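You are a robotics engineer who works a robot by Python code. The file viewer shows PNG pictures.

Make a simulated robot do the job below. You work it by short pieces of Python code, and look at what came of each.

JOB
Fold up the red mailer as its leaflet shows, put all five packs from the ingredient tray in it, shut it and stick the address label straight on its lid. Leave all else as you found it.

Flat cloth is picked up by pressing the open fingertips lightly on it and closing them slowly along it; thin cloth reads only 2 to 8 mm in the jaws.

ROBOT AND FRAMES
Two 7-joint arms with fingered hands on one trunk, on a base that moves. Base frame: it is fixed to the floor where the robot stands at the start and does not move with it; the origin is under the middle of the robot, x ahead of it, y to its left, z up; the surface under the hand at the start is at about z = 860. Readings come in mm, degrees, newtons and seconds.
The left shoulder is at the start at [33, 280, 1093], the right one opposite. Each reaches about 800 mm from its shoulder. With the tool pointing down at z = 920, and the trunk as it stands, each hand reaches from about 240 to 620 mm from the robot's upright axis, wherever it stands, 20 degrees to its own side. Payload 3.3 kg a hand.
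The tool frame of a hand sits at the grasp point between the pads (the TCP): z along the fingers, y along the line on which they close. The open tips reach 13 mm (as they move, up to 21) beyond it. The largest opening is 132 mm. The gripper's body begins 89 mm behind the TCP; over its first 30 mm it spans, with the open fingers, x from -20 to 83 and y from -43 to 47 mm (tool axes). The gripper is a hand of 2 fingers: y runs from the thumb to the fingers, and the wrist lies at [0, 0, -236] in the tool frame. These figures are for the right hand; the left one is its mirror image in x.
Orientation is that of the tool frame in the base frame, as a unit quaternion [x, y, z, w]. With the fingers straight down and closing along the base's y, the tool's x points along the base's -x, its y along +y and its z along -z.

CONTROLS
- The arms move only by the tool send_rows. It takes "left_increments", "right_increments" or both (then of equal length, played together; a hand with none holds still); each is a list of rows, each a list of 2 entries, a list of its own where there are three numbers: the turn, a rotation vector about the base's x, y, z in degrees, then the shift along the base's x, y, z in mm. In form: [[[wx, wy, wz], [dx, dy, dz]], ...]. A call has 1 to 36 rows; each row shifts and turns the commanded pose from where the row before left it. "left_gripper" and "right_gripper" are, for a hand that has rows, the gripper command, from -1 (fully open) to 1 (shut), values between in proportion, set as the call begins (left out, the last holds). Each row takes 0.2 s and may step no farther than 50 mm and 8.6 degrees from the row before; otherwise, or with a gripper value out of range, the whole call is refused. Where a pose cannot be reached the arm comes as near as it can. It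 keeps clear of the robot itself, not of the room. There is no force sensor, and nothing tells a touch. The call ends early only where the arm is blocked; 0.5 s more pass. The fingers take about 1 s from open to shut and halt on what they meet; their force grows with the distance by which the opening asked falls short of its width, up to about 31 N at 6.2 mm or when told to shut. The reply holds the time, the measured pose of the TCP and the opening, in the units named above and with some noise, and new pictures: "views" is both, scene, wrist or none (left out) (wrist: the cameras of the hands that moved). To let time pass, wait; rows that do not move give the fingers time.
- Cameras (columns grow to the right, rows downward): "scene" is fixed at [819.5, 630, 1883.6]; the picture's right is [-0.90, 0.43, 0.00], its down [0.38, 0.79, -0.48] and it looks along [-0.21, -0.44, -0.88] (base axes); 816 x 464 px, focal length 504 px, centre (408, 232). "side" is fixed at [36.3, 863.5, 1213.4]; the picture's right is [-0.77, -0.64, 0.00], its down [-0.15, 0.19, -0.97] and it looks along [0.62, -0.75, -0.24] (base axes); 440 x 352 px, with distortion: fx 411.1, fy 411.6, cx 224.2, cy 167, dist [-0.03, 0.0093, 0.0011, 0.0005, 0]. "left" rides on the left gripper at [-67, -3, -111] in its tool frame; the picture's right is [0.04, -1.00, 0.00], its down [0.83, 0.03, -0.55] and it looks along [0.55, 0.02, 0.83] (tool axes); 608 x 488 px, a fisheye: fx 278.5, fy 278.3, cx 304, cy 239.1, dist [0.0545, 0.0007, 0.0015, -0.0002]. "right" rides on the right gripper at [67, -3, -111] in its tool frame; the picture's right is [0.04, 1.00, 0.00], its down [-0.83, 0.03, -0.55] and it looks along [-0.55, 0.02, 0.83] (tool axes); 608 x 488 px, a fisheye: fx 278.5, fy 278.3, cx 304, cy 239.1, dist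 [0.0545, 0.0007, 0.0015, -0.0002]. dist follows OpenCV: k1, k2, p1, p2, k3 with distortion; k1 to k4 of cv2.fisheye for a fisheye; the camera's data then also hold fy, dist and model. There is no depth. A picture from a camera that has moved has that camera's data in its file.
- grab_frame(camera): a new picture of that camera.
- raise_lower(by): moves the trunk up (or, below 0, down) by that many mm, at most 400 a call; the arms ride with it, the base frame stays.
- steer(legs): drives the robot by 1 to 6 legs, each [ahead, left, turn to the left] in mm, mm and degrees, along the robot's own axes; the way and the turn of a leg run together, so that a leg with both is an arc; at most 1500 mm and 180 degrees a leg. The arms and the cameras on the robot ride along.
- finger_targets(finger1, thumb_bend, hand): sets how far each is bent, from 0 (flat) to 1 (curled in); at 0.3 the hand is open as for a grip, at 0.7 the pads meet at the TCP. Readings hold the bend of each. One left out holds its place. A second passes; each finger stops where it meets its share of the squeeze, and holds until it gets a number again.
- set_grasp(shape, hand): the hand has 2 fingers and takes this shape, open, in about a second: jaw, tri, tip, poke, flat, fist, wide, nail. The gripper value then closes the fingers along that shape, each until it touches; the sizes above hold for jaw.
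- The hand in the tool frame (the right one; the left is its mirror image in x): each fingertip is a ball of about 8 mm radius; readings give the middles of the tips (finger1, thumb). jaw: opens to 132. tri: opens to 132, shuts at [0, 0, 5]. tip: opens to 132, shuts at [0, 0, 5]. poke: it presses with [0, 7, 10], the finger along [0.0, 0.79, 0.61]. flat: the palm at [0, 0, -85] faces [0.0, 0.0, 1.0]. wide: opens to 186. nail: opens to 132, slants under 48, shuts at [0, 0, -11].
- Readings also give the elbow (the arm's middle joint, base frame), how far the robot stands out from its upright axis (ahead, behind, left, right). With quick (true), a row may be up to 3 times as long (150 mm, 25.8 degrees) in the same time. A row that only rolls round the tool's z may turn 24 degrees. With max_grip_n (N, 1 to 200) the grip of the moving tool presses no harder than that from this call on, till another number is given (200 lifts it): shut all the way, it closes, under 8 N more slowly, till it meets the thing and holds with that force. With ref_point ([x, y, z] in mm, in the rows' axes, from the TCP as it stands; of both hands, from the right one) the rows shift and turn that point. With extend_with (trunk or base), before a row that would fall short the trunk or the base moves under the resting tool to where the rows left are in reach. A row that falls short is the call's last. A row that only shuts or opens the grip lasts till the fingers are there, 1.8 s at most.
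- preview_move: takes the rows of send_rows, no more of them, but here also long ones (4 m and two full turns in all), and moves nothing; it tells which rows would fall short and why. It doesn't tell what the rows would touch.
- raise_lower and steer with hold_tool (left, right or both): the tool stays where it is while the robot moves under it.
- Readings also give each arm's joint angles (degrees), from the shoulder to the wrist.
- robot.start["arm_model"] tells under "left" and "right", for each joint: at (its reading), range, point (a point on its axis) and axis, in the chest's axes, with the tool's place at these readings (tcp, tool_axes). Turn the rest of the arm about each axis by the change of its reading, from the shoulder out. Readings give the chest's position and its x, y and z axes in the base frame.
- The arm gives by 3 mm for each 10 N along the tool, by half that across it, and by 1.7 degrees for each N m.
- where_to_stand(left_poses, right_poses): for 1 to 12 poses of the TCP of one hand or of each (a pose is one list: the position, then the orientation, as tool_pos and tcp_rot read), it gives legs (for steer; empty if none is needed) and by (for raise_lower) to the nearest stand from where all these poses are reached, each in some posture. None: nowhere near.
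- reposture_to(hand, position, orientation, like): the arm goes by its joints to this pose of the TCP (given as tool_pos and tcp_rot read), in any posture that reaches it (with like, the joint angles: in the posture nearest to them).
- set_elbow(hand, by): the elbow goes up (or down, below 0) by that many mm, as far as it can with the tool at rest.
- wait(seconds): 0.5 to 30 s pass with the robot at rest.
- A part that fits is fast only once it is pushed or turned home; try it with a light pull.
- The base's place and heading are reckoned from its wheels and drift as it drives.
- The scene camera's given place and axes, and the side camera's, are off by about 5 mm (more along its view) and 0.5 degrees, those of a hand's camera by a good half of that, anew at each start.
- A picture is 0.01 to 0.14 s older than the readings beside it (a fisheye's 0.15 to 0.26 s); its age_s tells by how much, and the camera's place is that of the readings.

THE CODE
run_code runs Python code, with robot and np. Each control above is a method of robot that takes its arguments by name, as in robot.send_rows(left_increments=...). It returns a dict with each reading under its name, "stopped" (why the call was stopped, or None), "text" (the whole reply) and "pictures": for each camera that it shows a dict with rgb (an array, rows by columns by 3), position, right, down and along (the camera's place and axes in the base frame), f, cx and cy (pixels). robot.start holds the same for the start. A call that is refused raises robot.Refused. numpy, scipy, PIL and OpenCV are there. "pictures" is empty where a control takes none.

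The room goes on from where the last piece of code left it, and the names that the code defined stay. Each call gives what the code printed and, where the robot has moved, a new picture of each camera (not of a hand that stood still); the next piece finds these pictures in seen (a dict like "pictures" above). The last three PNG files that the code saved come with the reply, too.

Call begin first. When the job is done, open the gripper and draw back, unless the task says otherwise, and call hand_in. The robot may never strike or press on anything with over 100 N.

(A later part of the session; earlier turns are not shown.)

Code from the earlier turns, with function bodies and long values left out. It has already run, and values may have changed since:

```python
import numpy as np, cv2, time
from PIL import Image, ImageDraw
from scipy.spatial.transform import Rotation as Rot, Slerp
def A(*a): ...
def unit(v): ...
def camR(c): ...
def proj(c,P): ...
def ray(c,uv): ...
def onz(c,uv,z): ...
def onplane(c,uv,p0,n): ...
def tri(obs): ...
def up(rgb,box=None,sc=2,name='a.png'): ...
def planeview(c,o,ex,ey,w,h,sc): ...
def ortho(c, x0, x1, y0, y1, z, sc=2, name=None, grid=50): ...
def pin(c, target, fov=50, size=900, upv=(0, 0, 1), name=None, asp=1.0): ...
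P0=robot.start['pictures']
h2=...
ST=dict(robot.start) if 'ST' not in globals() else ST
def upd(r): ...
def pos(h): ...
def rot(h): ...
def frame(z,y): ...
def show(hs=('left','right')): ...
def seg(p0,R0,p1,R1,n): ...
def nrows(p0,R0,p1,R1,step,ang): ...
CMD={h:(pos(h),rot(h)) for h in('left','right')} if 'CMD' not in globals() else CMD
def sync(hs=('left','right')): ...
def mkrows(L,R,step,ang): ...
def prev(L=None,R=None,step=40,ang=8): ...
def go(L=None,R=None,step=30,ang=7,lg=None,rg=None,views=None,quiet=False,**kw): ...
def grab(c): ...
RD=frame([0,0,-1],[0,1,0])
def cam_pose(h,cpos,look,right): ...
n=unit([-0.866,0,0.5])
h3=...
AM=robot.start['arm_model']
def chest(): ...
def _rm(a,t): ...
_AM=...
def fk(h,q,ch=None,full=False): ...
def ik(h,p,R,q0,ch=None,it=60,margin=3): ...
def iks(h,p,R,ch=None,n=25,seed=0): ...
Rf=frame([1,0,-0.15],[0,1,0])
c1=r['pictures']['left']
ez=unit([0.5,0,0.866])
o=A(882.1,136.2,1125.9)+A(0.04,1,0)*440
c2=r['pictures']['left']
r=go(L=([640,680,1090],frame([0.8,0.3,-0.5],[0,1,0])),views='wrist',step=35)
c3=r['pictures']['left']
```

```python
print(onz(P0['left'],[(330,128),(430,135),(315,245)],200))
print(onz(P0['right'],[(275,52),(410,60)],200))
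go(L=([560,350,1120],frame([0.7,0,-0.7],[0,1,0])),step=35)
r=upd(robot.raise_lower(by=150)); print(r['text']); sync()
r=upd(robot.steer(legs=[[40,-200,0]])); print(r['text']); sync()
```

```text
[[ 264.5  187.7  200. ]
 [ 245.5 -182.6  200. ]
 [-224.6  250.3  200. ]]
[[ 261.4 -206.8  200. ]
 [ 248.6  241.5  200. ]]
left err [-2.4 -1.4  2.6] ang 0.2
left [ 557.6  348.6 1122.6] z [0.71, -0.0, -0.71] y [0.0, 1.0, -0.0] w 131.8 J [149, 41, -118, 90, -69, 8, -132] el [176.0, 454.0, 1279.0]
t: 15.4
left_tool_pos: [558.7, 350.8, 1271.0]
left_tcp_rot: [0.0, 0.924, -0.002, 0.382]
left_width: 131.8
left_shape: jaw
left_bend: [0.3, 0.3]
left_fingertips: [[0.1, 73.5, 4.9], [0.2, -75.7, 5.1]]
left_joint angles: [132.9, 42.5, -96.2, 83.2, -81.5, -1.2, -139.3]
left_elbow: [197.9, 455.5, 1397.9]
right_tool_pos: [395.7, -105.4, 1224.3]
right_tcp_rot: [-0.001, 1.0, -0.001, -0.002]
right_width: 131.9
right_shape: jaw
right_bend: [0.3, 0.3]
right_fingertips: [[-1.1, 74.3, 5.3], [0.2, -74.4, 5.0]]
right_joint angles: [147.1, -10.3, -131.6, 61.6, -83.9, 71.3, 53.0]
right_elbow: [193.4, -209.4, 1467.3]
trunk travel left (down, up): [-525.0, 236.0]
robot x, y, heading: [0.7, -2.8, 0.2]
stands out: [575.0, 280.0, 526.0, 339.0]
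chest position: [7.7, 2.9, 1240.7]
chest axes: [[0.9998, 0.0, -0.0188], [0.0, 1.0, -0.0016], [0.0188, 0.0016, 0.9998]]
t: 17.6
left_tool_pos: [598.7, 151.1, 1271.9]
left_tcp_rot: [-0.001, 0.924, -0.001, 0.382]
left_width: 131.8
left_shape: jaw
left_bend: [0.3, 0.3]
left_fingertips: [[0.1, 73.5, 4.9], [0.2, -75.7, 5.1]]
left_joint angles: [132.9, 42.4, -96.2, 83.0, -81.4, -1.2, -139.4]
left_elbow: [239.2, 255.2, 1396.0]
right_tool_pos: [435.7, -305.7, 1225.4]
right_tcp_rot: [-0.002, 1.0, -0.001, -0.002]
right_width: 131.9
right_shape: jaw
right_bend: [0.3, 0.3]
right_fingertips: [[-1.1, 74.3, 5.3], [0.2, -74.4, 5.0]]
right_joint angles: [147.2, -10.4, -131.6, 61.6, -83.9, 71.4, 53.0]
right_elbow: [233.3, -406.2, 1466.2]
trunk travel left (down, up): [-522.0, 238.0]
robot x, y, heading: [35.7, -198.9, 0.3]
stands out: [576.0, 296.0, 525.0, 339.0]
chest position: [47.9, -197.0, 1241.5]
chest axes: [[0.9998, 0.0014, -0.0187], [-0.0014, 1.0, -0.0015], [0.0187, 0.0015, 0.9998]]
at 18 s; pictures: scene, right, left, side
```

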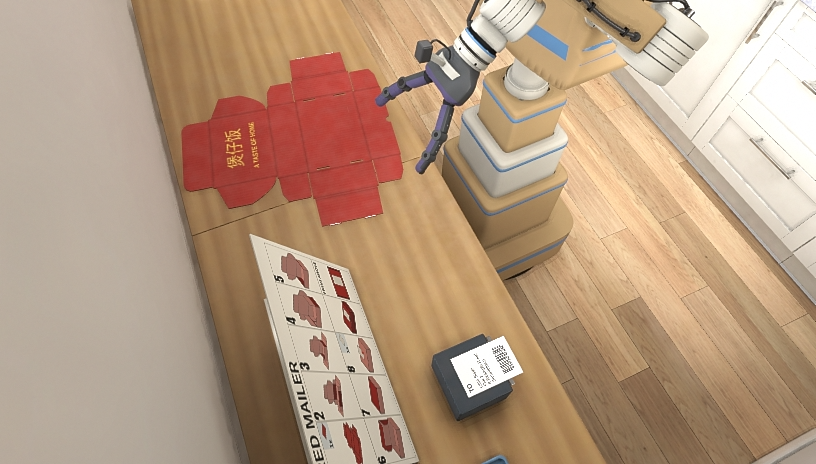

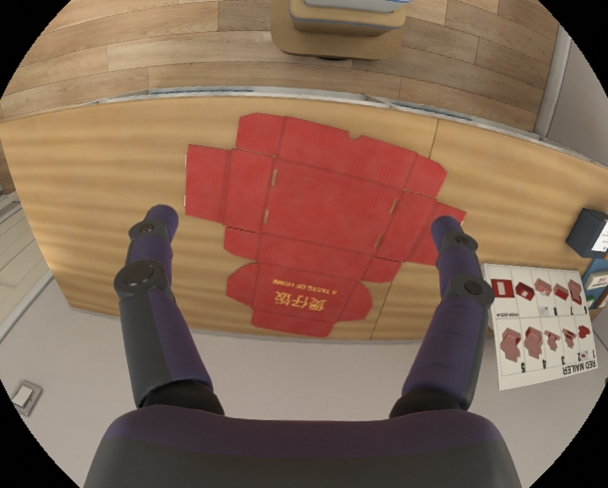

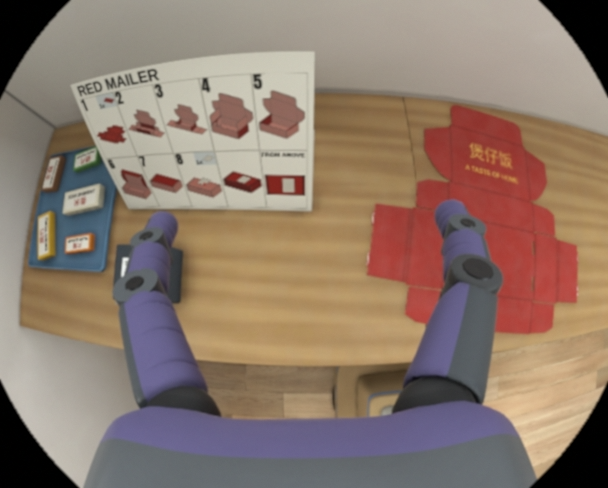

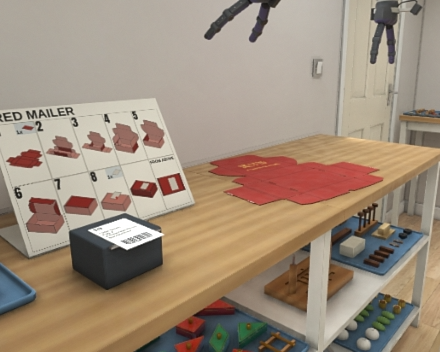

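```python
pics=[]
for p in [(520,-240,1020),(520,-80,1000),(520,-400,1000),(620,-260,1000)]:
    r=go(R=(p,RD),views='wrist',step=35,quiet=True); time.sleep(0.2); pics.append(grab('right'))
show()
ortho(pics[0],400,1050,-560,100,862,1.6,'a.png')
ortho(pics[1],480,820,-220,80,862,3.2,'b.png')
ortho(pics[2],420,780,-560,-260,862,3,'c.png')
```

```text
right err [-27.6 -21.3  64.9] ang 0.3
right err [ -28.1 -177.7   83.1] ang 0.4
right err [ -29.3 -179.    82.5] ang 0.3
right err [ -61.3 -224.9   83.5] ang 0.2
left [ 598.9  149.6 1271.3] z [0.71, -0.0, -0.71] y [-0.0, 1.0, -0.0] w 131.8 J [133, 43, -96, 83, -81, -1, -139] el [238.0, 258.0, 1397.0]
right [ 558.7 -484.9 1083.5] z [0.0, 0.0, -1.0] y [0.0, 1.0, 0.0] w 131.9 J [119, 5, -143, 42, -79, 55, 29] el [331.0, -487.0, 1361.0]
at 25 s; pictures: scene, right, side, a.png, b.png, c.png
```

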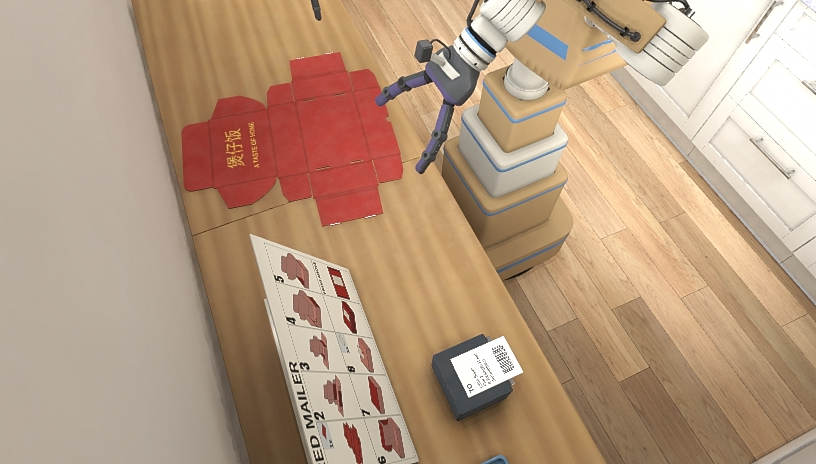

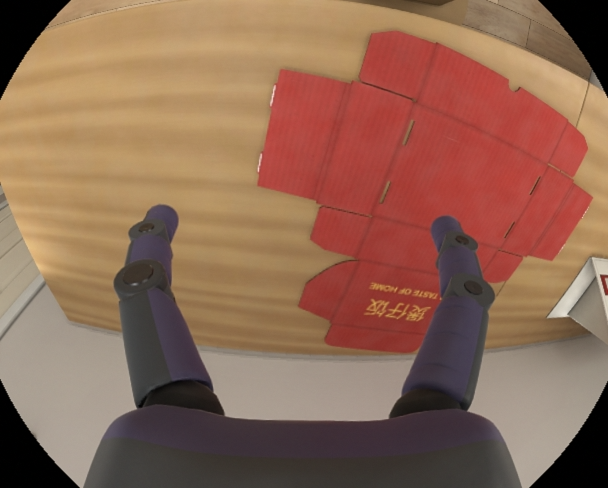

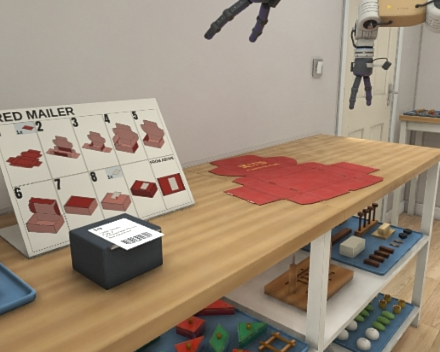

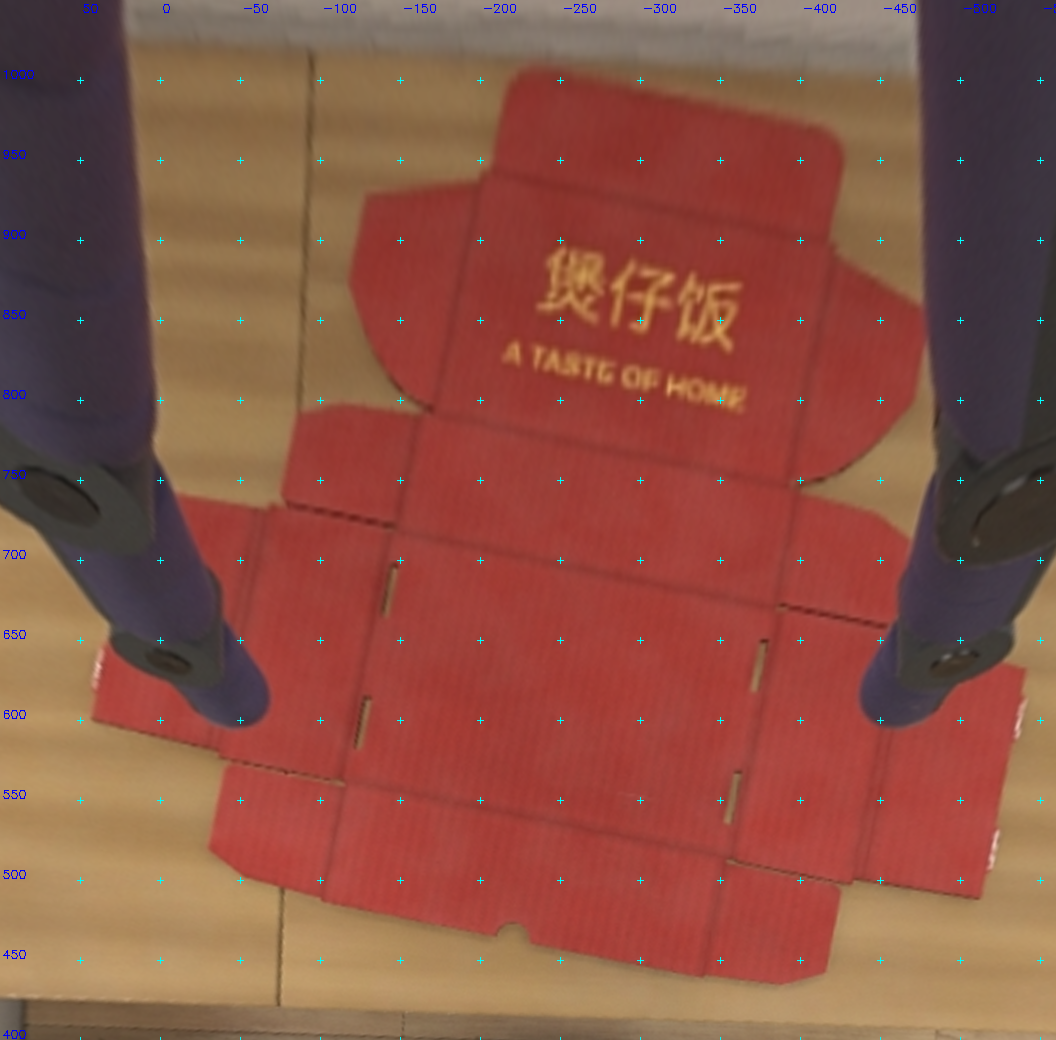

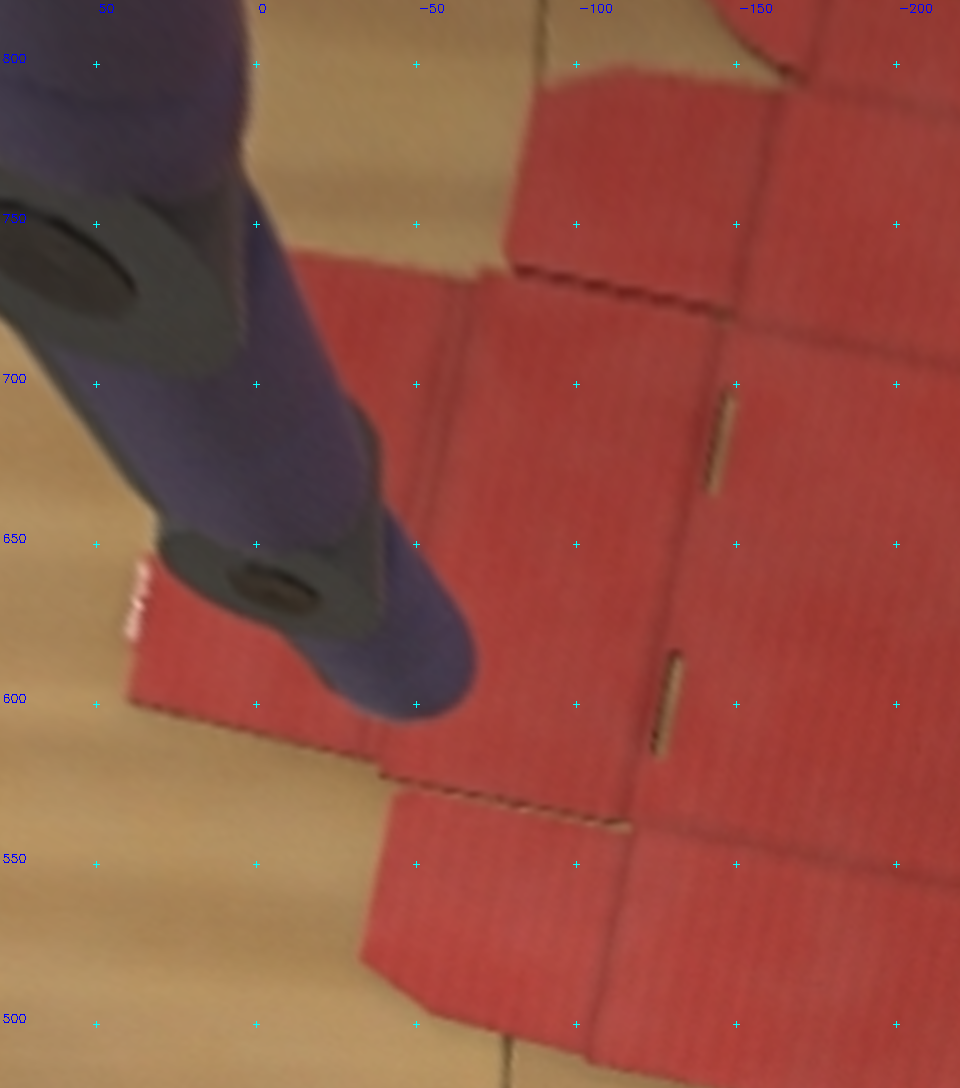

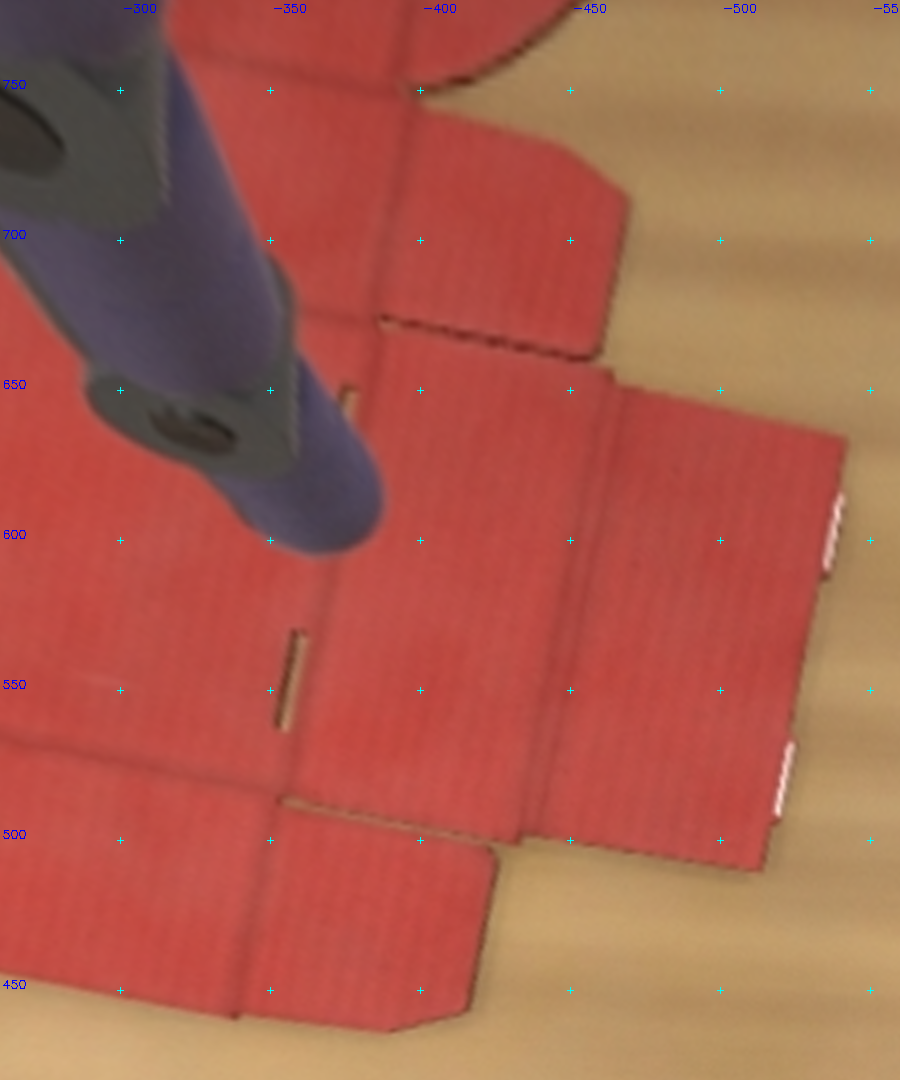

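```python
print(r['text']); print({k:v for k,v in r.items() if k not in ST or k in('stopped',)}.keys()); print([k for k in r.keys() if k not in robot.start])
sync()
for i,c in enumerate(pics): print(c['position'])
up(pics[2],(130,40,608,400),2.4,'a.png')
```

```text
t: 25.4
left_tool_pos: [598.9, 149.6, 1271.3]
left_tcp_rot: [-0.001, 0.924, -0.001, 0.382]
left_width: 131.8
left_shape: jaw
left_bend: [0.3, 0.3]
left_fingertips: [[0.1, 73.5, 4.9], [0.2, -75.7, 5.1]]
left_joint angles: [132.9, 42.6, -96.2, 83.3, -81.4, -1.3, -139.3]
left_elbow: [238.4, 258.5, 1396.9]
right_tool_pos: [558.7, -484.9, 1083.5]
right_tcp_rot: [0.0, 1.0, 0.0, 0.002]
right_width: 131.9
right_shape: jaw
right_bend: [0.3, 0.3]
right_fingertips: [[-1.1, 74.3, 5.3], [0.2, -74.4, 5.0]]
right_joint angles: [119.0, 4.7, -143.2, 41.6, -79.1, 55.2, 28.8]
right_elbow: [331.3, -486.7, 1361.3]
right hand out of reach, approached as far as the arm can: row 4 (row 4: joint 3 at its end (1 is at the shoulder); short by 21.0 mm and 0.0 degrees)
right joints allow a turn about the tool's z of: [150.0, -210.0]
trunk travel left (down, up): [-522.0, 238.0]
robot x, y, heading: [35.7, -198.8, 0.3]
stands out: [576.0, 296.0, 525.0, 370.0]
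chest position: [48.5, -198.3, 1241.8]
chest axes: [[0.9998, 0.0015, -0.0193], [-0.0015, 1.0, -0.0006], [0.0193, 0.0006, 0.9998]]
dict_keys(['stopped'])
['right hand out of reach, approached as far as the arm can', "right joints allow a turn about the tool's z of"]
[ 426.4 -262.6 1194.3]
[ 426.1 -262.4 1193.9]
[ 425.9 -582.2 1194.1]
[ 491.9 -486.6 1192.6]
at 25 s; pictures: a.png
```

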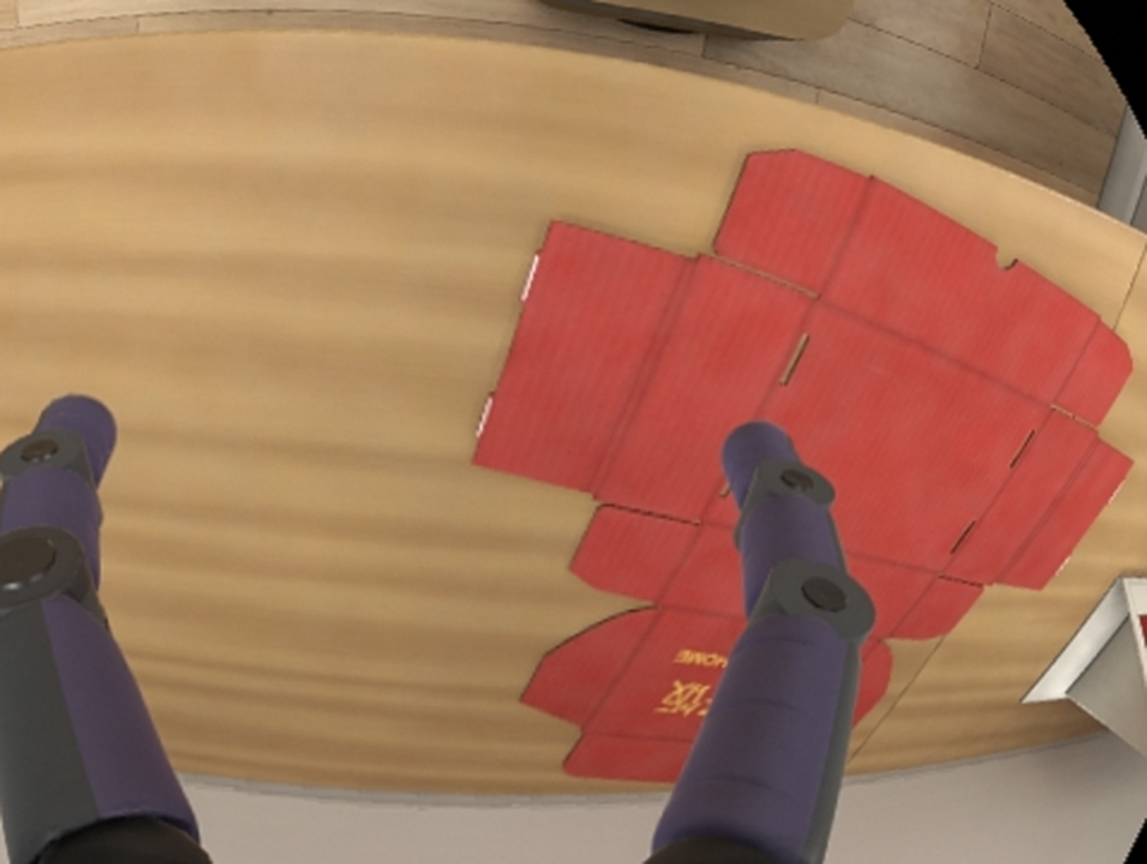

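```python
h2=h2.replace("""        if r['stopped']:
            print('STOPPED:',r['stopped'])""","""        bad=[k+': '+str(v) for k,v in r.items() if 'out of reach' in k or 'block' in k or 'short' in k]
        odd=[k+': '+str(v) for k,v in r.items() if k not in robot.start and 'joints allow' not in k]
        if odd and not bad: print('NOTE',odd)
        if r['stopped'] or bad:
            r['bad']=True
            print('STOPPED:',r['stopped'],bad)""")
h2+=r'''
def repost(h,p,R,like=None):
    kw={} if like is None else {'like':[float(v) for v in like]}
    r=upd(robot.reposture_to(hand=h,position=[float(v) for v in p],orientation=R.as_quat().tolist(),**kw))
    if r['stopped']: print('STOPPED',r['stopped'])
    sync([h]); 
    if np.linalg.norm(pos(h)-p)<4: CMD[h]=(np.array(p,float),R)
    show([h]); return r
'''
open('h2.py','w').write(h2); exec(h2)
def chs(x,y,z,pitch=None):
    if pitch is None: pitch=np.interp(z,[900,1093,1241,1400],[8,3.85,1.1,0])
    return A(x+np.interp(z,[1093,1241],[18,8]),y,z),Rot.from_euler('y',pitch,degrees=True).as_matrix()
for zc in (1093,1240,1350):
  for nm,R in [('down',frame([0,0,-1],[0,-1,0])),('fwd30',frame([0.5,0,-0.866],[0,-1,0])),('in45',frame([0,0.7,-0.7],[1,0,0])),('fwd',frame([1,0,0],[0,0,1]))]:
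    for p in [(520,-300,880),(680,-300,880)]:
        o=iks('right',p,R,chs(130,-240,zc),n=14)
        print(zc,nm,p,[(int(m),np.round(q).astype(int).tolist(),int(e[2])) for m,q,e in o[:1]+o[-1:]])
```

```text
1093 down (520, -300, 880) [(12, [137, -9, -134, 93, -35, 40, -75], 1274), (3, [116, -1, -101, 84, -81, 24, -96], 1198)]
1093 down (680, -300, 880) []
1093 fwd30 (520, -300, 880) [(16, [130, -6, -111, 118, -67, -4, -58], 1255), (6, [123, -4, -104, 117, -78, -7, -59], 1228)]
1093 fwd30 (680, -300, 880) [(13, [112, -3, -108, 72, -70, -6, -104], 1176), (3, [104, -2, -93, 68, -80, -17, -111], 1144)]
1093 in45 (520, -300, 880) [(3, [103, 40, -102, 110, -38, 17, 169], 1124), (3, [103, 40, -102, 110, -38, 17, 169], 1124)]
1093 in45 (680, -300, 880) [(14, [78, -8, 51, 19, -69, -96, 62], 1029), (4, [77, -19, 24, 36, 60, -109, -48], 1036)]
1093 fwd (520, -300, 880) [(14, [-12, -9, -61, 118, 55, 0, -33], 815), (3, [-28, -20, -45, 120, 29, 4, -39], 854)]
1093 fwd (680, -300, 880) [(13, [87, 0, -120, 94, -39, -99, 158], 1045), (3, [9, -20, -34, 95, 37, -9, -23], 827)]
1240 down (520, -300, 880) [(18, [98, -5, -116, 78, -65, 12, -96], 1261), (3, [87, -2, -99, 72, -81, -1, -105], 1218)]
1240 down (680, -300, 880) []
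1240 fwd30 (520, -300, 880) [(11, [96, -8, -118, 105, -73, -30, -65], 1252), (3, [111, -20, -136, 108, -51, -21, -56], 1312)]
1240 fwd30 (680, -300, 880) [(19, [79, -2, -91, 57, -65, -35, -129], 1178), (3, [56, -3, -47, 60, -58, -71, -169], 1090)]
1240 in45 (520, -300, 880) [(31, [65, 35, -82, 92, -48, 7, 140], 1131), (3, [98, 23, -144, 96, 5, 15, 168], 1251)]
1240 in45 (680, -300, 880) [(9, [66, -9, 44, 11, -6, -78, -5], 1137), (7, [76, -1, -132, 13, -5, 65, 165], 1145)]
1240 fwd (520, -300, 880) [(14, [-13, -9, -50, 83, 49, 18, -4], 960), (3, [-24, -20, -27, 87, 19, 26, -21], 985)]
1240 fwd (680, -300, 880) [(5, [13, -18, -34, 54, 39, 16, 4], 979), (3, [11, -20, -26, 57, 31, 19, -3], 979)]
1350 down (520, -300, 880) [(15, [76, -7, -112, 57, -66, -2, -113], 1269), (3, [39, -13, -19, 49, -78, -88, -169], 1147)]
1350 down (680, -300, 880) []
1350 fwd30 (520, -300, 880) [(23, [37, 8, -69, 89, -53, -79, -149], 1121), (3, [27, 10, -68, 93, -11, -82, 169], 1096)]
1350 fwd30 (680, -300, 880) [(17, [44, -6, -52, 47, -14, -59, 154], 1154), (3, [56, -5, -75, 40, -36, -46, -169], 1197)]
1350 in45 (520, -300, 880) [(3, [30, -20, 51, 55, -79, -89, 44], 1114), (3, [78, 17, -144, 75, 11, 18, 162], 1267)]
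1350 in45 (680, -300, 880) []
1350 fwd (520, -300, 880) [(3, [10, -20, 25, 6, -54, 64, -75], 1081), (3, [10, -20, 25, 6, -54, 64, -75], 1081)]
1350 fwd (680, -300, 880) []
at 25 s; pictures: none, as the robot has not moved
```

```python
r=upd(robot.steer(legs=[[85,-30,0]])); sync(); print(r['stopped'],ST['robot x, y, heading'],ST['chest position'])
RLv=frame([0.6,0,-0.8],[0.8,0,0.6]); pL=A(620,-20,1060)
for RLv in (frame([0.8,0,-0.6],[0.6,0,0.8]),frame([0.8,0,-0.6],[-0.6,0,-0.8])):
    o=iks('left',pL,RLv,n=12); print([(int(m),np.round(q).astype(int).tolist(),int(e[2])) for m,q,e in o[:3]])
tgt=pL-A(0.8,0,-0.6)*50
for rt in ([1,0,0],[0.7,0,-0.7],[0,0,-1],[0.7,0,0.7]):
    p,R=cam_pose('right',tgt+A(0,-220,0),[0,1,0],rt)
    o=iks('right',p,R,n=12); print(rt,p,R.as_matrix()[:,2],[(int(m),np.round(q).astype(int).tolist(),int(e[2])) for m,q,e in o[:2]])
```

```text
None [125.6, -231.2, 0.2] [134.0, -229.4, 1241.7]
[(11, [63, 34, -82, 127, 73, -104, 11], 1124), (9, [25, -14, 5, 128, -51, -102, 39], 994), (3, [135, 10, -144, 128, -46, -39, -164], 1426)]
[(11, [117, 26, -117, 127, -73, -43, 11], 1351), (10, [116, 26, -116, 127, -74, -43, 11], 1348), (8, [115, 26, -115, 127, -75, -43, 11], 1344)]
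[1, 0, 0] [ 580.4 -110.4 1095.4] [-0.   0.8  0.6] [(16, [50, -6, -66, 36, 5, 70, 148], 1063), (10, [50, -8, -72, 32, 22, 71, 162], 1063)]
[0.7, 0, -0.7] [ 584.1 -110.4 1093.5] [0.4 0.8 0.4] [(23, [64, 5, -119, 71, 61, 3, -143], 1099), (8, [48, 10, -87, 78, 32, 17, -164], 1046)]
[0, 0, -1] [ 585.4 -110.4 1089.6] [0.6 0.8 0. ] [(37, [45, 14, -68, 102, 2, -22, -133], 1041), (24, [30, 5, -46, 102, -15, -23, -147], 997)]
[0.7, 0, 0.7] [ 576.5 -110.4 1094.1] [-0.4  0.8  0.4] []
at 27 s; pictures: scene, right, left, side
```

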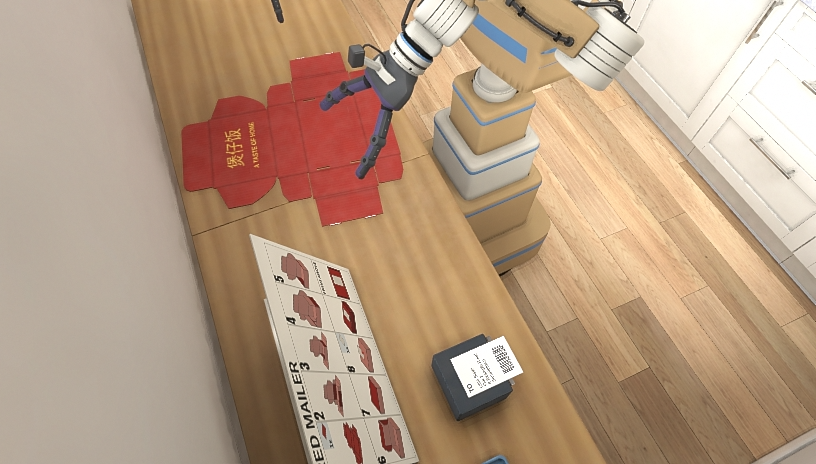

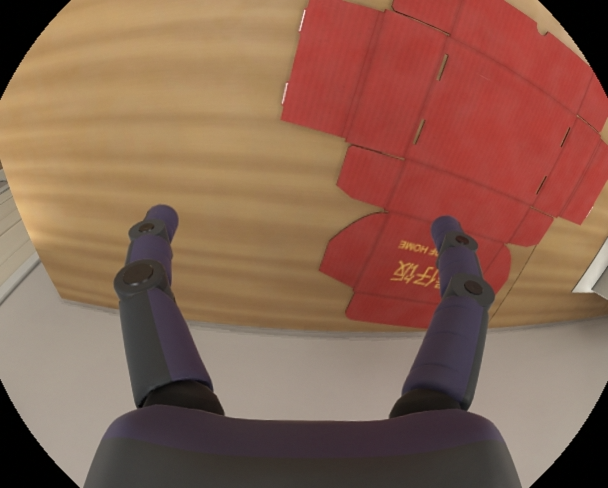

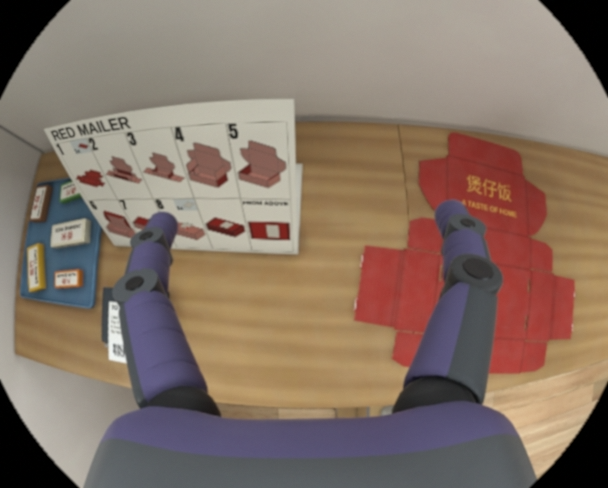

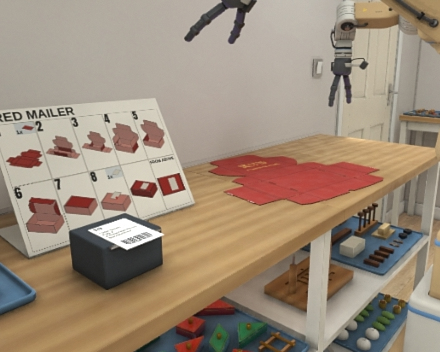

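```python
RLv=frame([0.8,0,-0.6],[-0.6,0,-0.8]); pL=A(640,0,1100)
print(prev(L=(pL,RLv)))
r=go(L=(pL,RLv))
tgt=pL-A(0.8,0,-0.6)*45
p,R=cam_pose('right',tgt+A(0,-230,25),[0,1,-0.3],[0,-0.3,-1]); print(p)
o=iks('right',p+A(0,-100,0),R,n=16); print([(int(m),np.round(q).astype(int).tolist(),int(e[2])) for m,q,e in o[:4]])
pR,RRv=p,R
```

```text
every row is in reach
left fingertips at the last pose, as now bent (base frame): [[599.0, 1.0, 1038.0], [689.0, 1.0, 1157.0]]
left err [0.8 2.1 0.5] ang 0.1
left [ 640.8    2.1 1100.5] z [0.8, 0.0, -0.6] y [-0.6, 0.0, -0.8] w 131.8 J [120, 34, -111, 125, -72, -36, -1] el [376.0, 192.0, 1358.0]
[ 609.4 -106.  1114.3]
[(32, [46, 20, -38, 112, -45, -31, -121], 1061), (32, [42, 15, -30, 111, -52, -33, -125], 1042), (30, [64, 32, -66, 113, -24, -26, -110], 1133), (27, [101, 30, -119, 113, 11, -25, -92], 1274)]
at 31 s; pictures: scene, left, side
```

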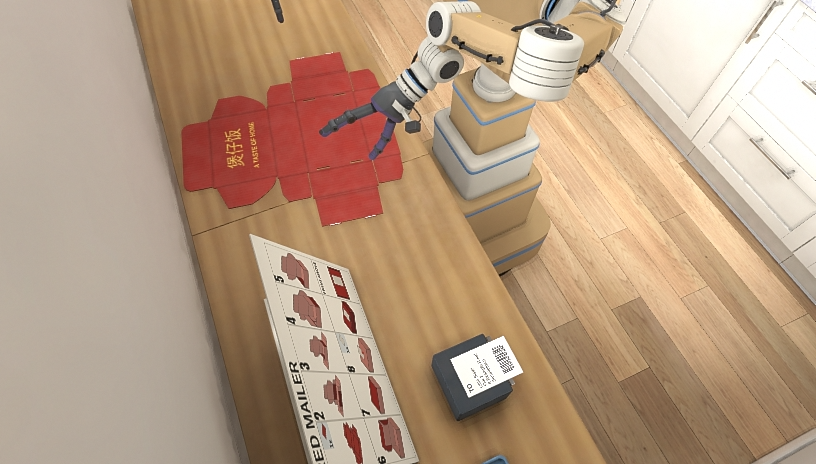

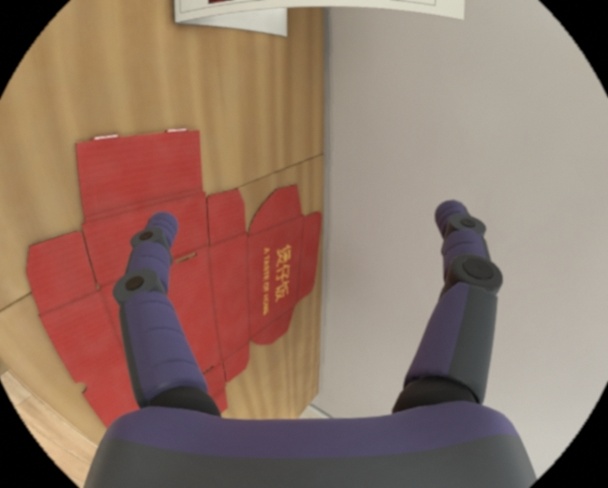

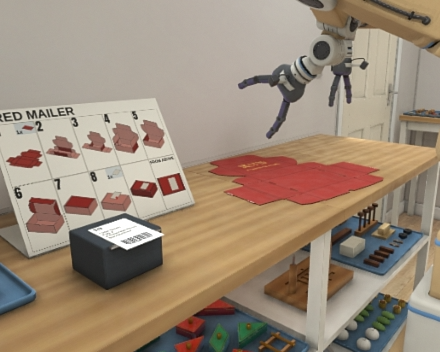

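```python
repost('right',pR+A(20,-220,20),RRv,like=[90,30,-105,113,0,-25,-95])
go(R=(pR,RRv))
def handview(name):
    c=grab('right'); M=rot('left').as_matrix(); o=pos('left')
    im=planeview(c,o-M[:,2]*140+M[:,1]*120,M[:,2],-M[:,1],180,240,1.7).copy()
    for z in range(-140,41,20):
        for y in range(-120,121,20):
            cv2.drawMarker(im,(int((z+140)*1.7),int((120-y)*1.7)),(255,255,0) if (z==0 or y==0) else (0,255,255),cv2.MARKER_CROSS,4,1)
    cv2.putText(im,name,(5,20),0,0.6,(255,255,255),2)
    print(name,ST['left_width'],ST['left_bend'],ST['left_fingertips']); return im
def grip(h,g,n=2,**kw):
    r=upd(robot.send_rows(**{h+'_increments':[[[0,0,0],[0,0,0]]]*n,h+'_gripper':g},**kw)); return r
def shape(h,s): return upd(robot.set_grasp(shape=s,hand=h))
ims=[handview('jaw open')]
grip('left',0.3); ims.append(handview('jaw .3'))
grip('left',1); ims.append(handview('jaw shut'))
shape('left','nail'); grip('left',0.4); ims.append(handview('nail .4'))
grip('left',1); ims.append(handview('nail shut'))
shape('left','flat'); ims.append(handview('flat'))
shape('left','poke'); ims.append(handview('poke'))
shape('left','tip'); grip('left',1); ims.append(handview('tip shut'))
Image.fromarray(np.vstack([np.hstack(ims[:4]),np.hstack(ims[4:])])).save('a.png')
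```

```text
right [ 628.9 -325.6 1134.7] z [0.55, 0.8, -0.24] y [-0.03, -0.27, -0.96] w 132.0 J [77, 55, -79, 115, -16, -6, -104] el [339.0, -730.0, 1201.0]
right err [-0.3  2.1 -0.1] ang 0.2
right [ 609.1 -103.9 1114.2] z [0.55, 0.8, -0.24] y [-0.03, -0.27, -0.96] w 132.0 J [76, 15, -83, 102, -14, -33, -104] el [428.0, -560.0, 1170.0]
jaw open 131.8 [0.3, 0.3] [[0.1, 73.5, 4.9], [0.2, -75.7, 5.1]]
jaw .3 46.5 [0.56, 0.56] [[-0.4, 31.4, 4.2], [0.6, -31.7, 5.0]]
jaw shut 0.0 [0.72, 0.71] [[0.5, 3.6, 4.2], [0.1, -4.9, 4.5]]
nail .4 39.4 [0.62, 0.46] [[-0.4, 28.1, -10.8], [-0.2, -28.8, -10.5]]
nail shut 0.2 [0.76, 0.87] [[0.2, 4.5, -11.2], [-0.1, -7.1, -11.7]]
flat 0.2 [0.52, 0.3] [[0.2, 32.2, 16.3], [0.0, 22.6, 2.3]]
poke 0.2 [0.8, 0.33] [[0.0, 9.0, -29.0], [0.3, 4.2, 3.8]]
tip shut 0.0 [0.72, 0.72] [[-0.2, 3.9, 5.3], [-0.7, -5.0, 2.8]]
at 55 s; pictures: scene, right, left, side, a.png
```

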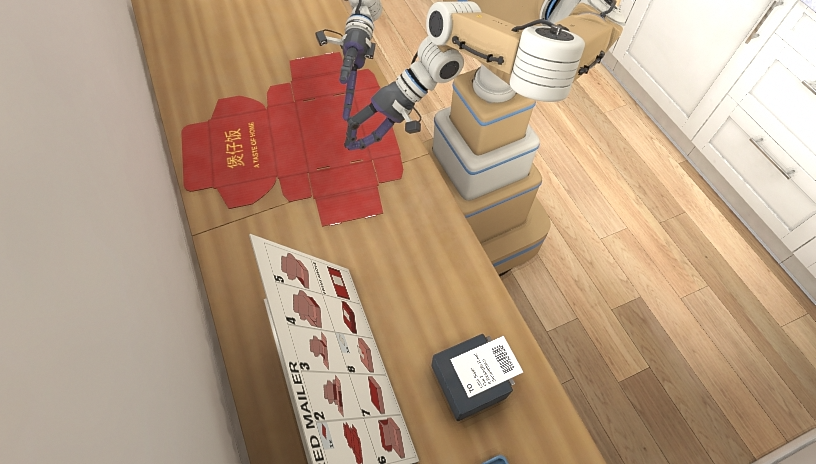

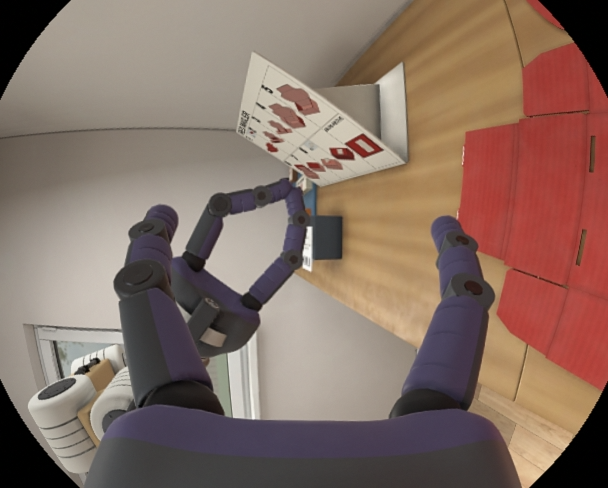

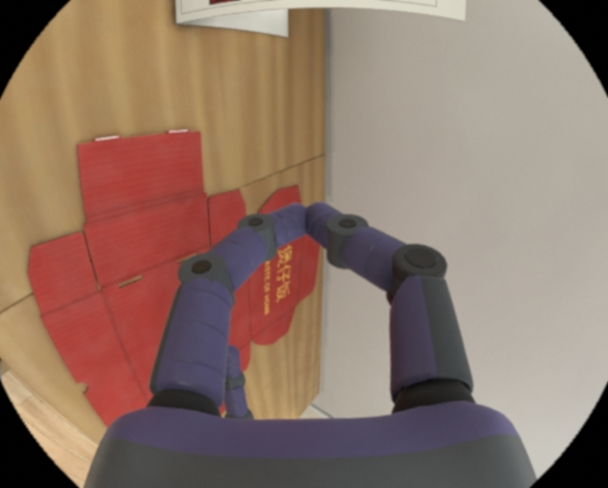

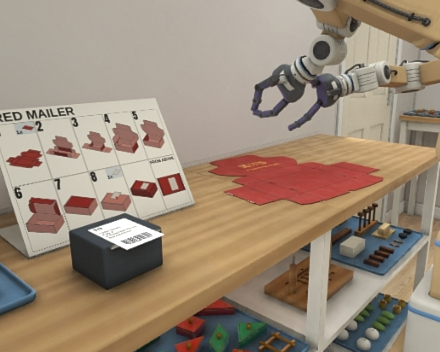

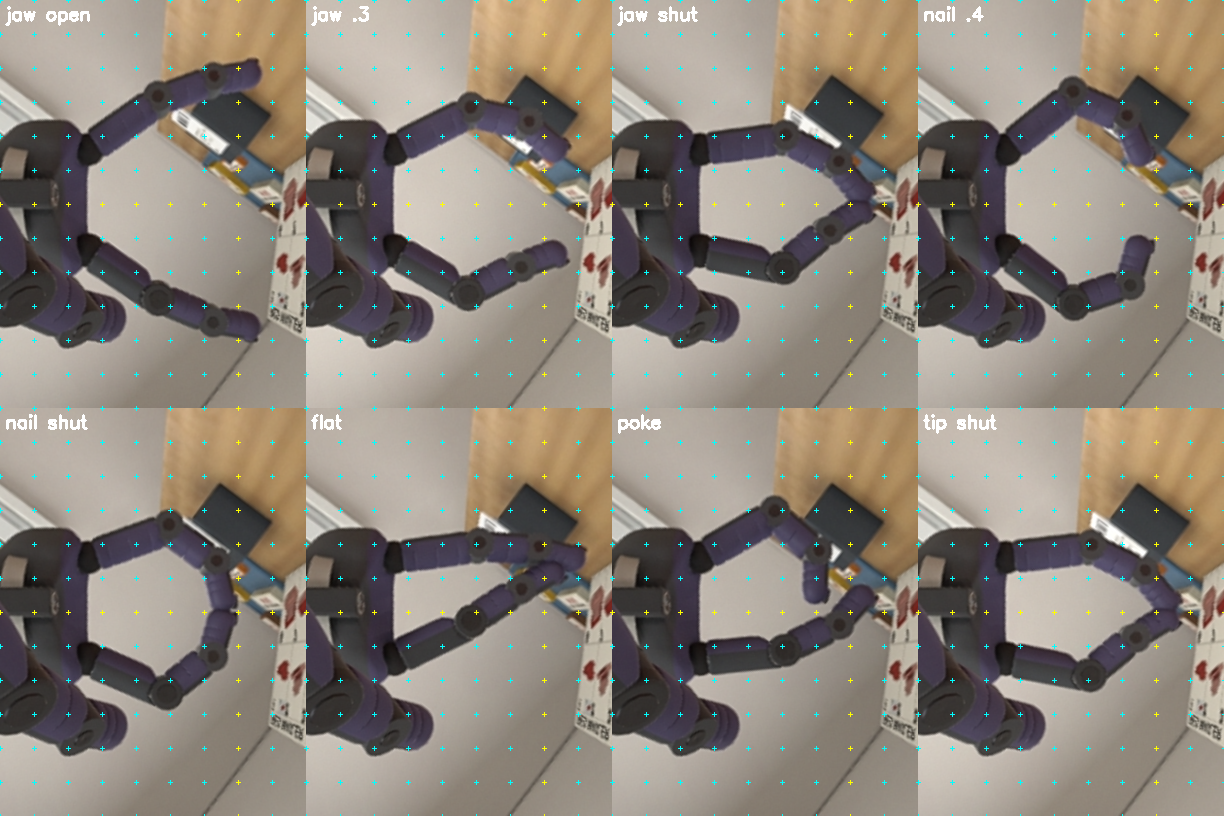

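```python
def fing(h,f=None,t=None):
    kw={}
    if f is not None: kw['finger1']=f
    if t is not None: kw['thumb_bend']=t
    return upd(robot.finger_targets(hand=h,**kw))
shape('left','jaw'); ims=[]
for f,t in [(0,0),(0.15,0.15),(0.45,0.45),(0.55,0),(0.3,1.0),(1.0,0.3)]:
    fing('left',f,t); ims.append(handview('f%.2f t%.2f'%(f,t)))
shape('left','wide'); ims.append(handview('wide'))
shape('left','nail'); grip('left',0.25); ims.append(handview('nail .25'))
Image.fromarray(np.vstack([np.hstack(ims[:4]),np.hstack(ims[4:])])).save('a.png')
c=grab('right'); M=rot('left').as_matrix(); o=pos('left')
Image.fromarray(planeview(c,o-M[:,2]*50+M[:,1]*70,M[:,2],-M[:,1],70,140,6)).save('b.png')
shape('left','jaw')
```

```text
f0.00 t0.00 185.9 [0.0, 0.0] [[0.2, 104.9, -13.1], [-0.3, -97.1, -10.2]]
f0.15 t0.15 164.6 [0.15, 0.14] [[0.0, 90.0, -2.7], [0.3, -90.3, -3.0]]
f0.45 t0.45 104.8 [0.45, 0.34] [[-0.2, 49.6, 5.2], [-0.5, -69.3, 5.1]]
f0.55 t0.00 118.2 [0.55, 0.24] [[-0.6, 33.2, 5.3], [0.1, -98.5, -10.7]]
f0.30 t1.00 45.0 [0.3, 0.86] [[-0.3, 74.7, 5.0], [-0.2, 17.6, -18.3]]
f1.00 t0.30 43.7 [0.92, 0.33] [[-0.7, -21.7, -28.1], [0.9, -68.8, 6.7]]
wide 183.1 [0.07, 0.0] [[0.5, 96.9, -9.5], [0.2, -100.3, -14.5]]
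nail .25 49.8 [0.59, 0.41] [[-0.1, 31.0, -9.7], [-0.4, -32.4, -8.8]]
at 68 s; pictures: scene, left, side, a.png, b.png
```

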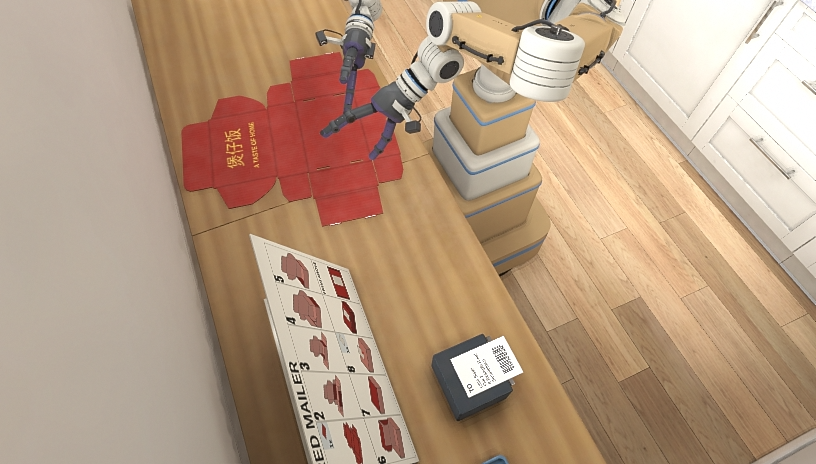

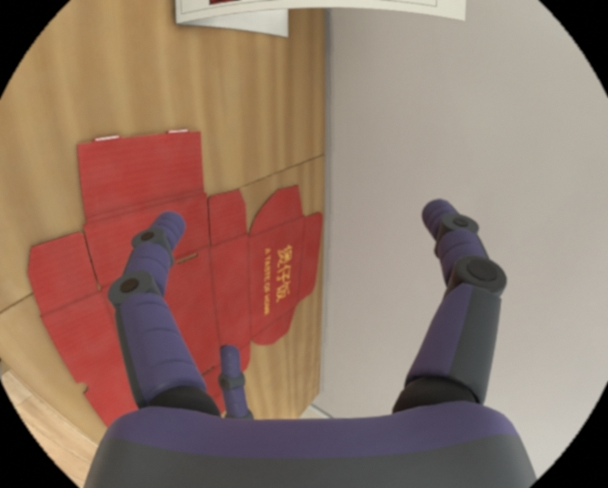

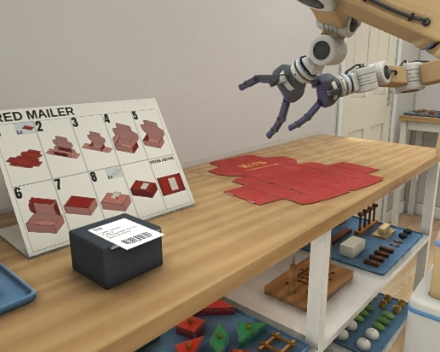

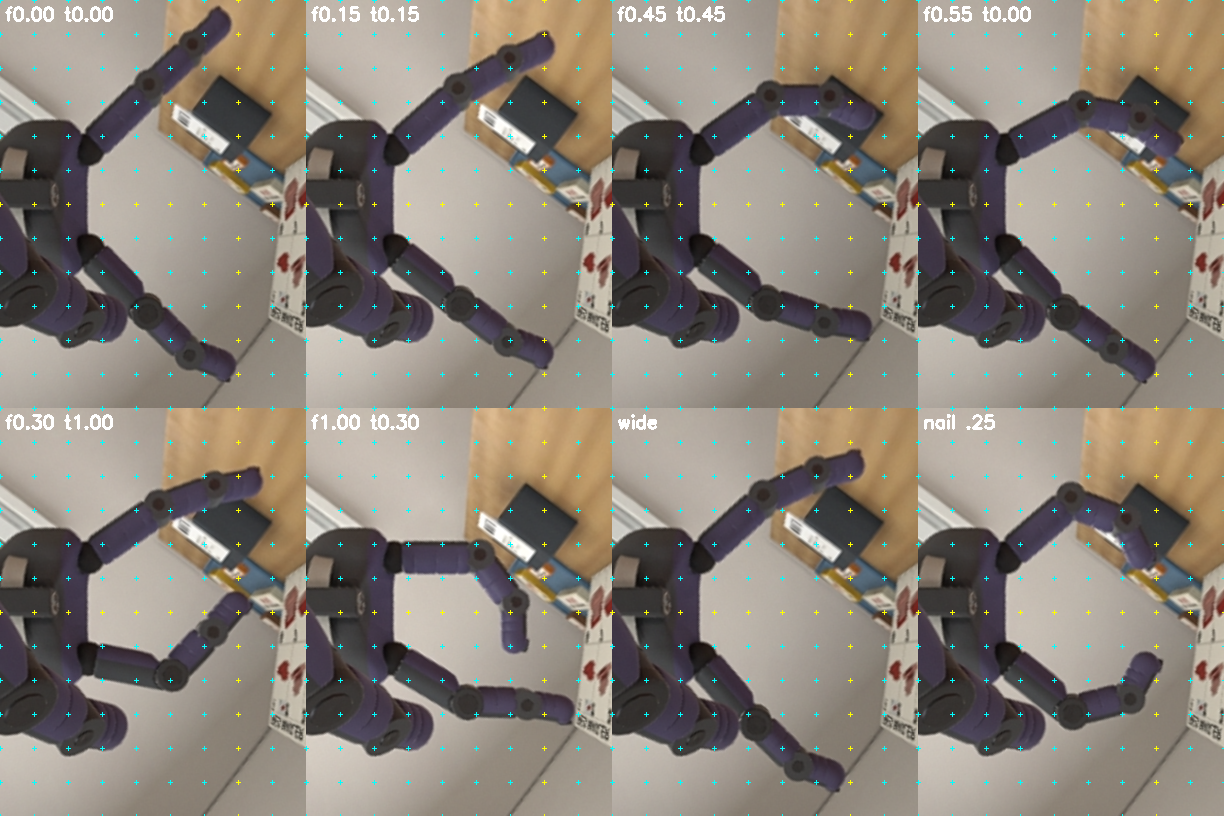

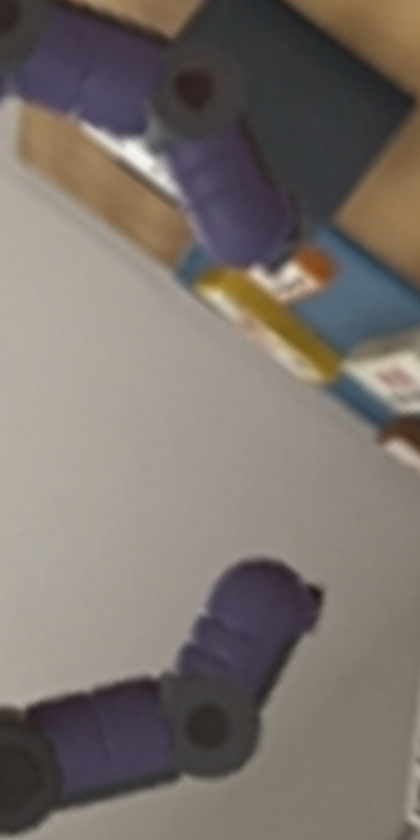

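```python
h4=r'''
def grip(h,g,n=2,**kw):
    return upd(robot.send_rows(**{h+'_increments':[[[0,0,0],[0,0,0]]]*n,h+'_gripper':g},**kw))
def shape(h,s): return upd(robot.set_grasp(shape=s,hand=h))
def fing(h,f=None,t=None):
    kw={}
    if f is not None: kw['finger1']=f
    if t is not None: kw['thumb_bend']=t
    return upd(robot.finger_targets(hand=h,**kw))
def wait(s=0.5): return upd(robot.wait(seconds=s))
def ori(h,yaw,pitch,roll=0):
    # yaw of finger direction (0=+x, 90=+y), pitch below horizontal, roll about tool z (0: camera on top)
    a,b=np.radians([yaw,pitch]); z=A(np.cos(b)*np.cos(a),np.cos(b)*np.sin(a),-np.sin(b)); lf=A(-np.sin(a),np.cos(a),0)
    return frame(z,lf if h=='left' else -lf)*Rot.from_euler('z',roll,degrees=True)
def tips(h): return pos(h)+rot(h).apply(np.array(ST[h+'_fingertips'],float))
'''
open('h4.py','w').write(h4); exec(h4)
go(R=([600,-350,1100],ori('right',45,30,0)),quiet=True)
go(L=([600,50,1080],ori('left',-20,50,0)))
cal=[]
for p,o in [((640,-300,1000),(20,55,0)),((700,-330,1000),(20,45,0)),((600,-260,960),(50,50,0)),((620,-330,980),(60,45,-40)),((640,-250,1000),(30,50,40)),((600,-400,980),(0,65,0))]:
    r=go(R=(p,ori('right',*o)),quiet=True); wait(); cal.append(('right',grab('right')))
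go(R=([560,-520,1100],ori('right',20,50,0)))
for p,o in [((640,-170,1000),(-20,55,0)),((700,-150,1000),(-20,45,0)),((600,-200,960),(-50,50,0)),((620,-140,980),(-60,45,40)),((640,-220,1000),(-30,50,-40)),((600,-80,980),(0,65,0))]:
    r=go(L=(p,ori('left',*o)),quiet=True); wait(); cal.append(('left',grab('left')))
go(L=([560,60,1100],ori('left',-20,50,0)))
ims=[ortho(c,420,1020,-560,80,862,0.5,None,0) for h,c in cal]
Image.fromarray(np.vstack([np.hstack(ims[i:i+4]) for i in(0,4,8)])).save('a.png')
```

```text
left err [1.5 0.5 0.2] ang 0.1
left [ 601.5   50.5 1080.2] z [0.6, -0.22, -0.77] y [0.34, 0.94, -0.0] w 131.8 J [124, 58, -113, 123, -56, -11, -136] el [303.0, 282.0, 1331.0]
STOPPED: None ['right hand out of reach, approached as far as the arm can: row 4 (row 4: joint 3, 7 at its end (1 is at the shoulder); short by 4.0 mm and 2.0 degrees)']
right [ 609.4 -295.2  971.3] z [0.4, 0.55, -0.73] y [0.91, -0.33, 0.25] w 132.0 J [117, 18, -146, 106, -1, -8, -172] el [414.0, -580.0, 1343.0]
right err [ 1.9 -0.3  1.1] ang 0.5
right [ 561.9 -520.3 1101.1] z [0.6, 0.22, -0.77] y [0.34, -0.94, -0.0] w 132.0 J [140, 62, -124, 132, -56, -6, -131] el [264.0, -757.0, 1350.0]
STOPPED: None ['left hand out of reach, approached as far as the arm can: row 4 (row 4: joint 3, 7 at its end (1 is at the shoulder); short by 3.0 mm and 2.0 degrees)']
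left [ 611.1 -167.6  972.6] z [0.39, -0.56, -0.73] y [0.92, 0.31, 0.25] w 131.8 J [117, 17, -146, 105, 0, -7, -173] el [413.0, 121.0, 1345.0]
left err [ 0.9 -0.1 -1.5] ang 0.1
left [ 560.9   59.9 1098.5] z [0.6, -0.22, -0.77] y [0.34, 0.94, 0.0] w 131.9 J [138, 62, -122, 133, -57, -8, -131] el [264.0, 293.0, 1350.0]
at 106 s; pictures: scene, right, left, side, a.png
```

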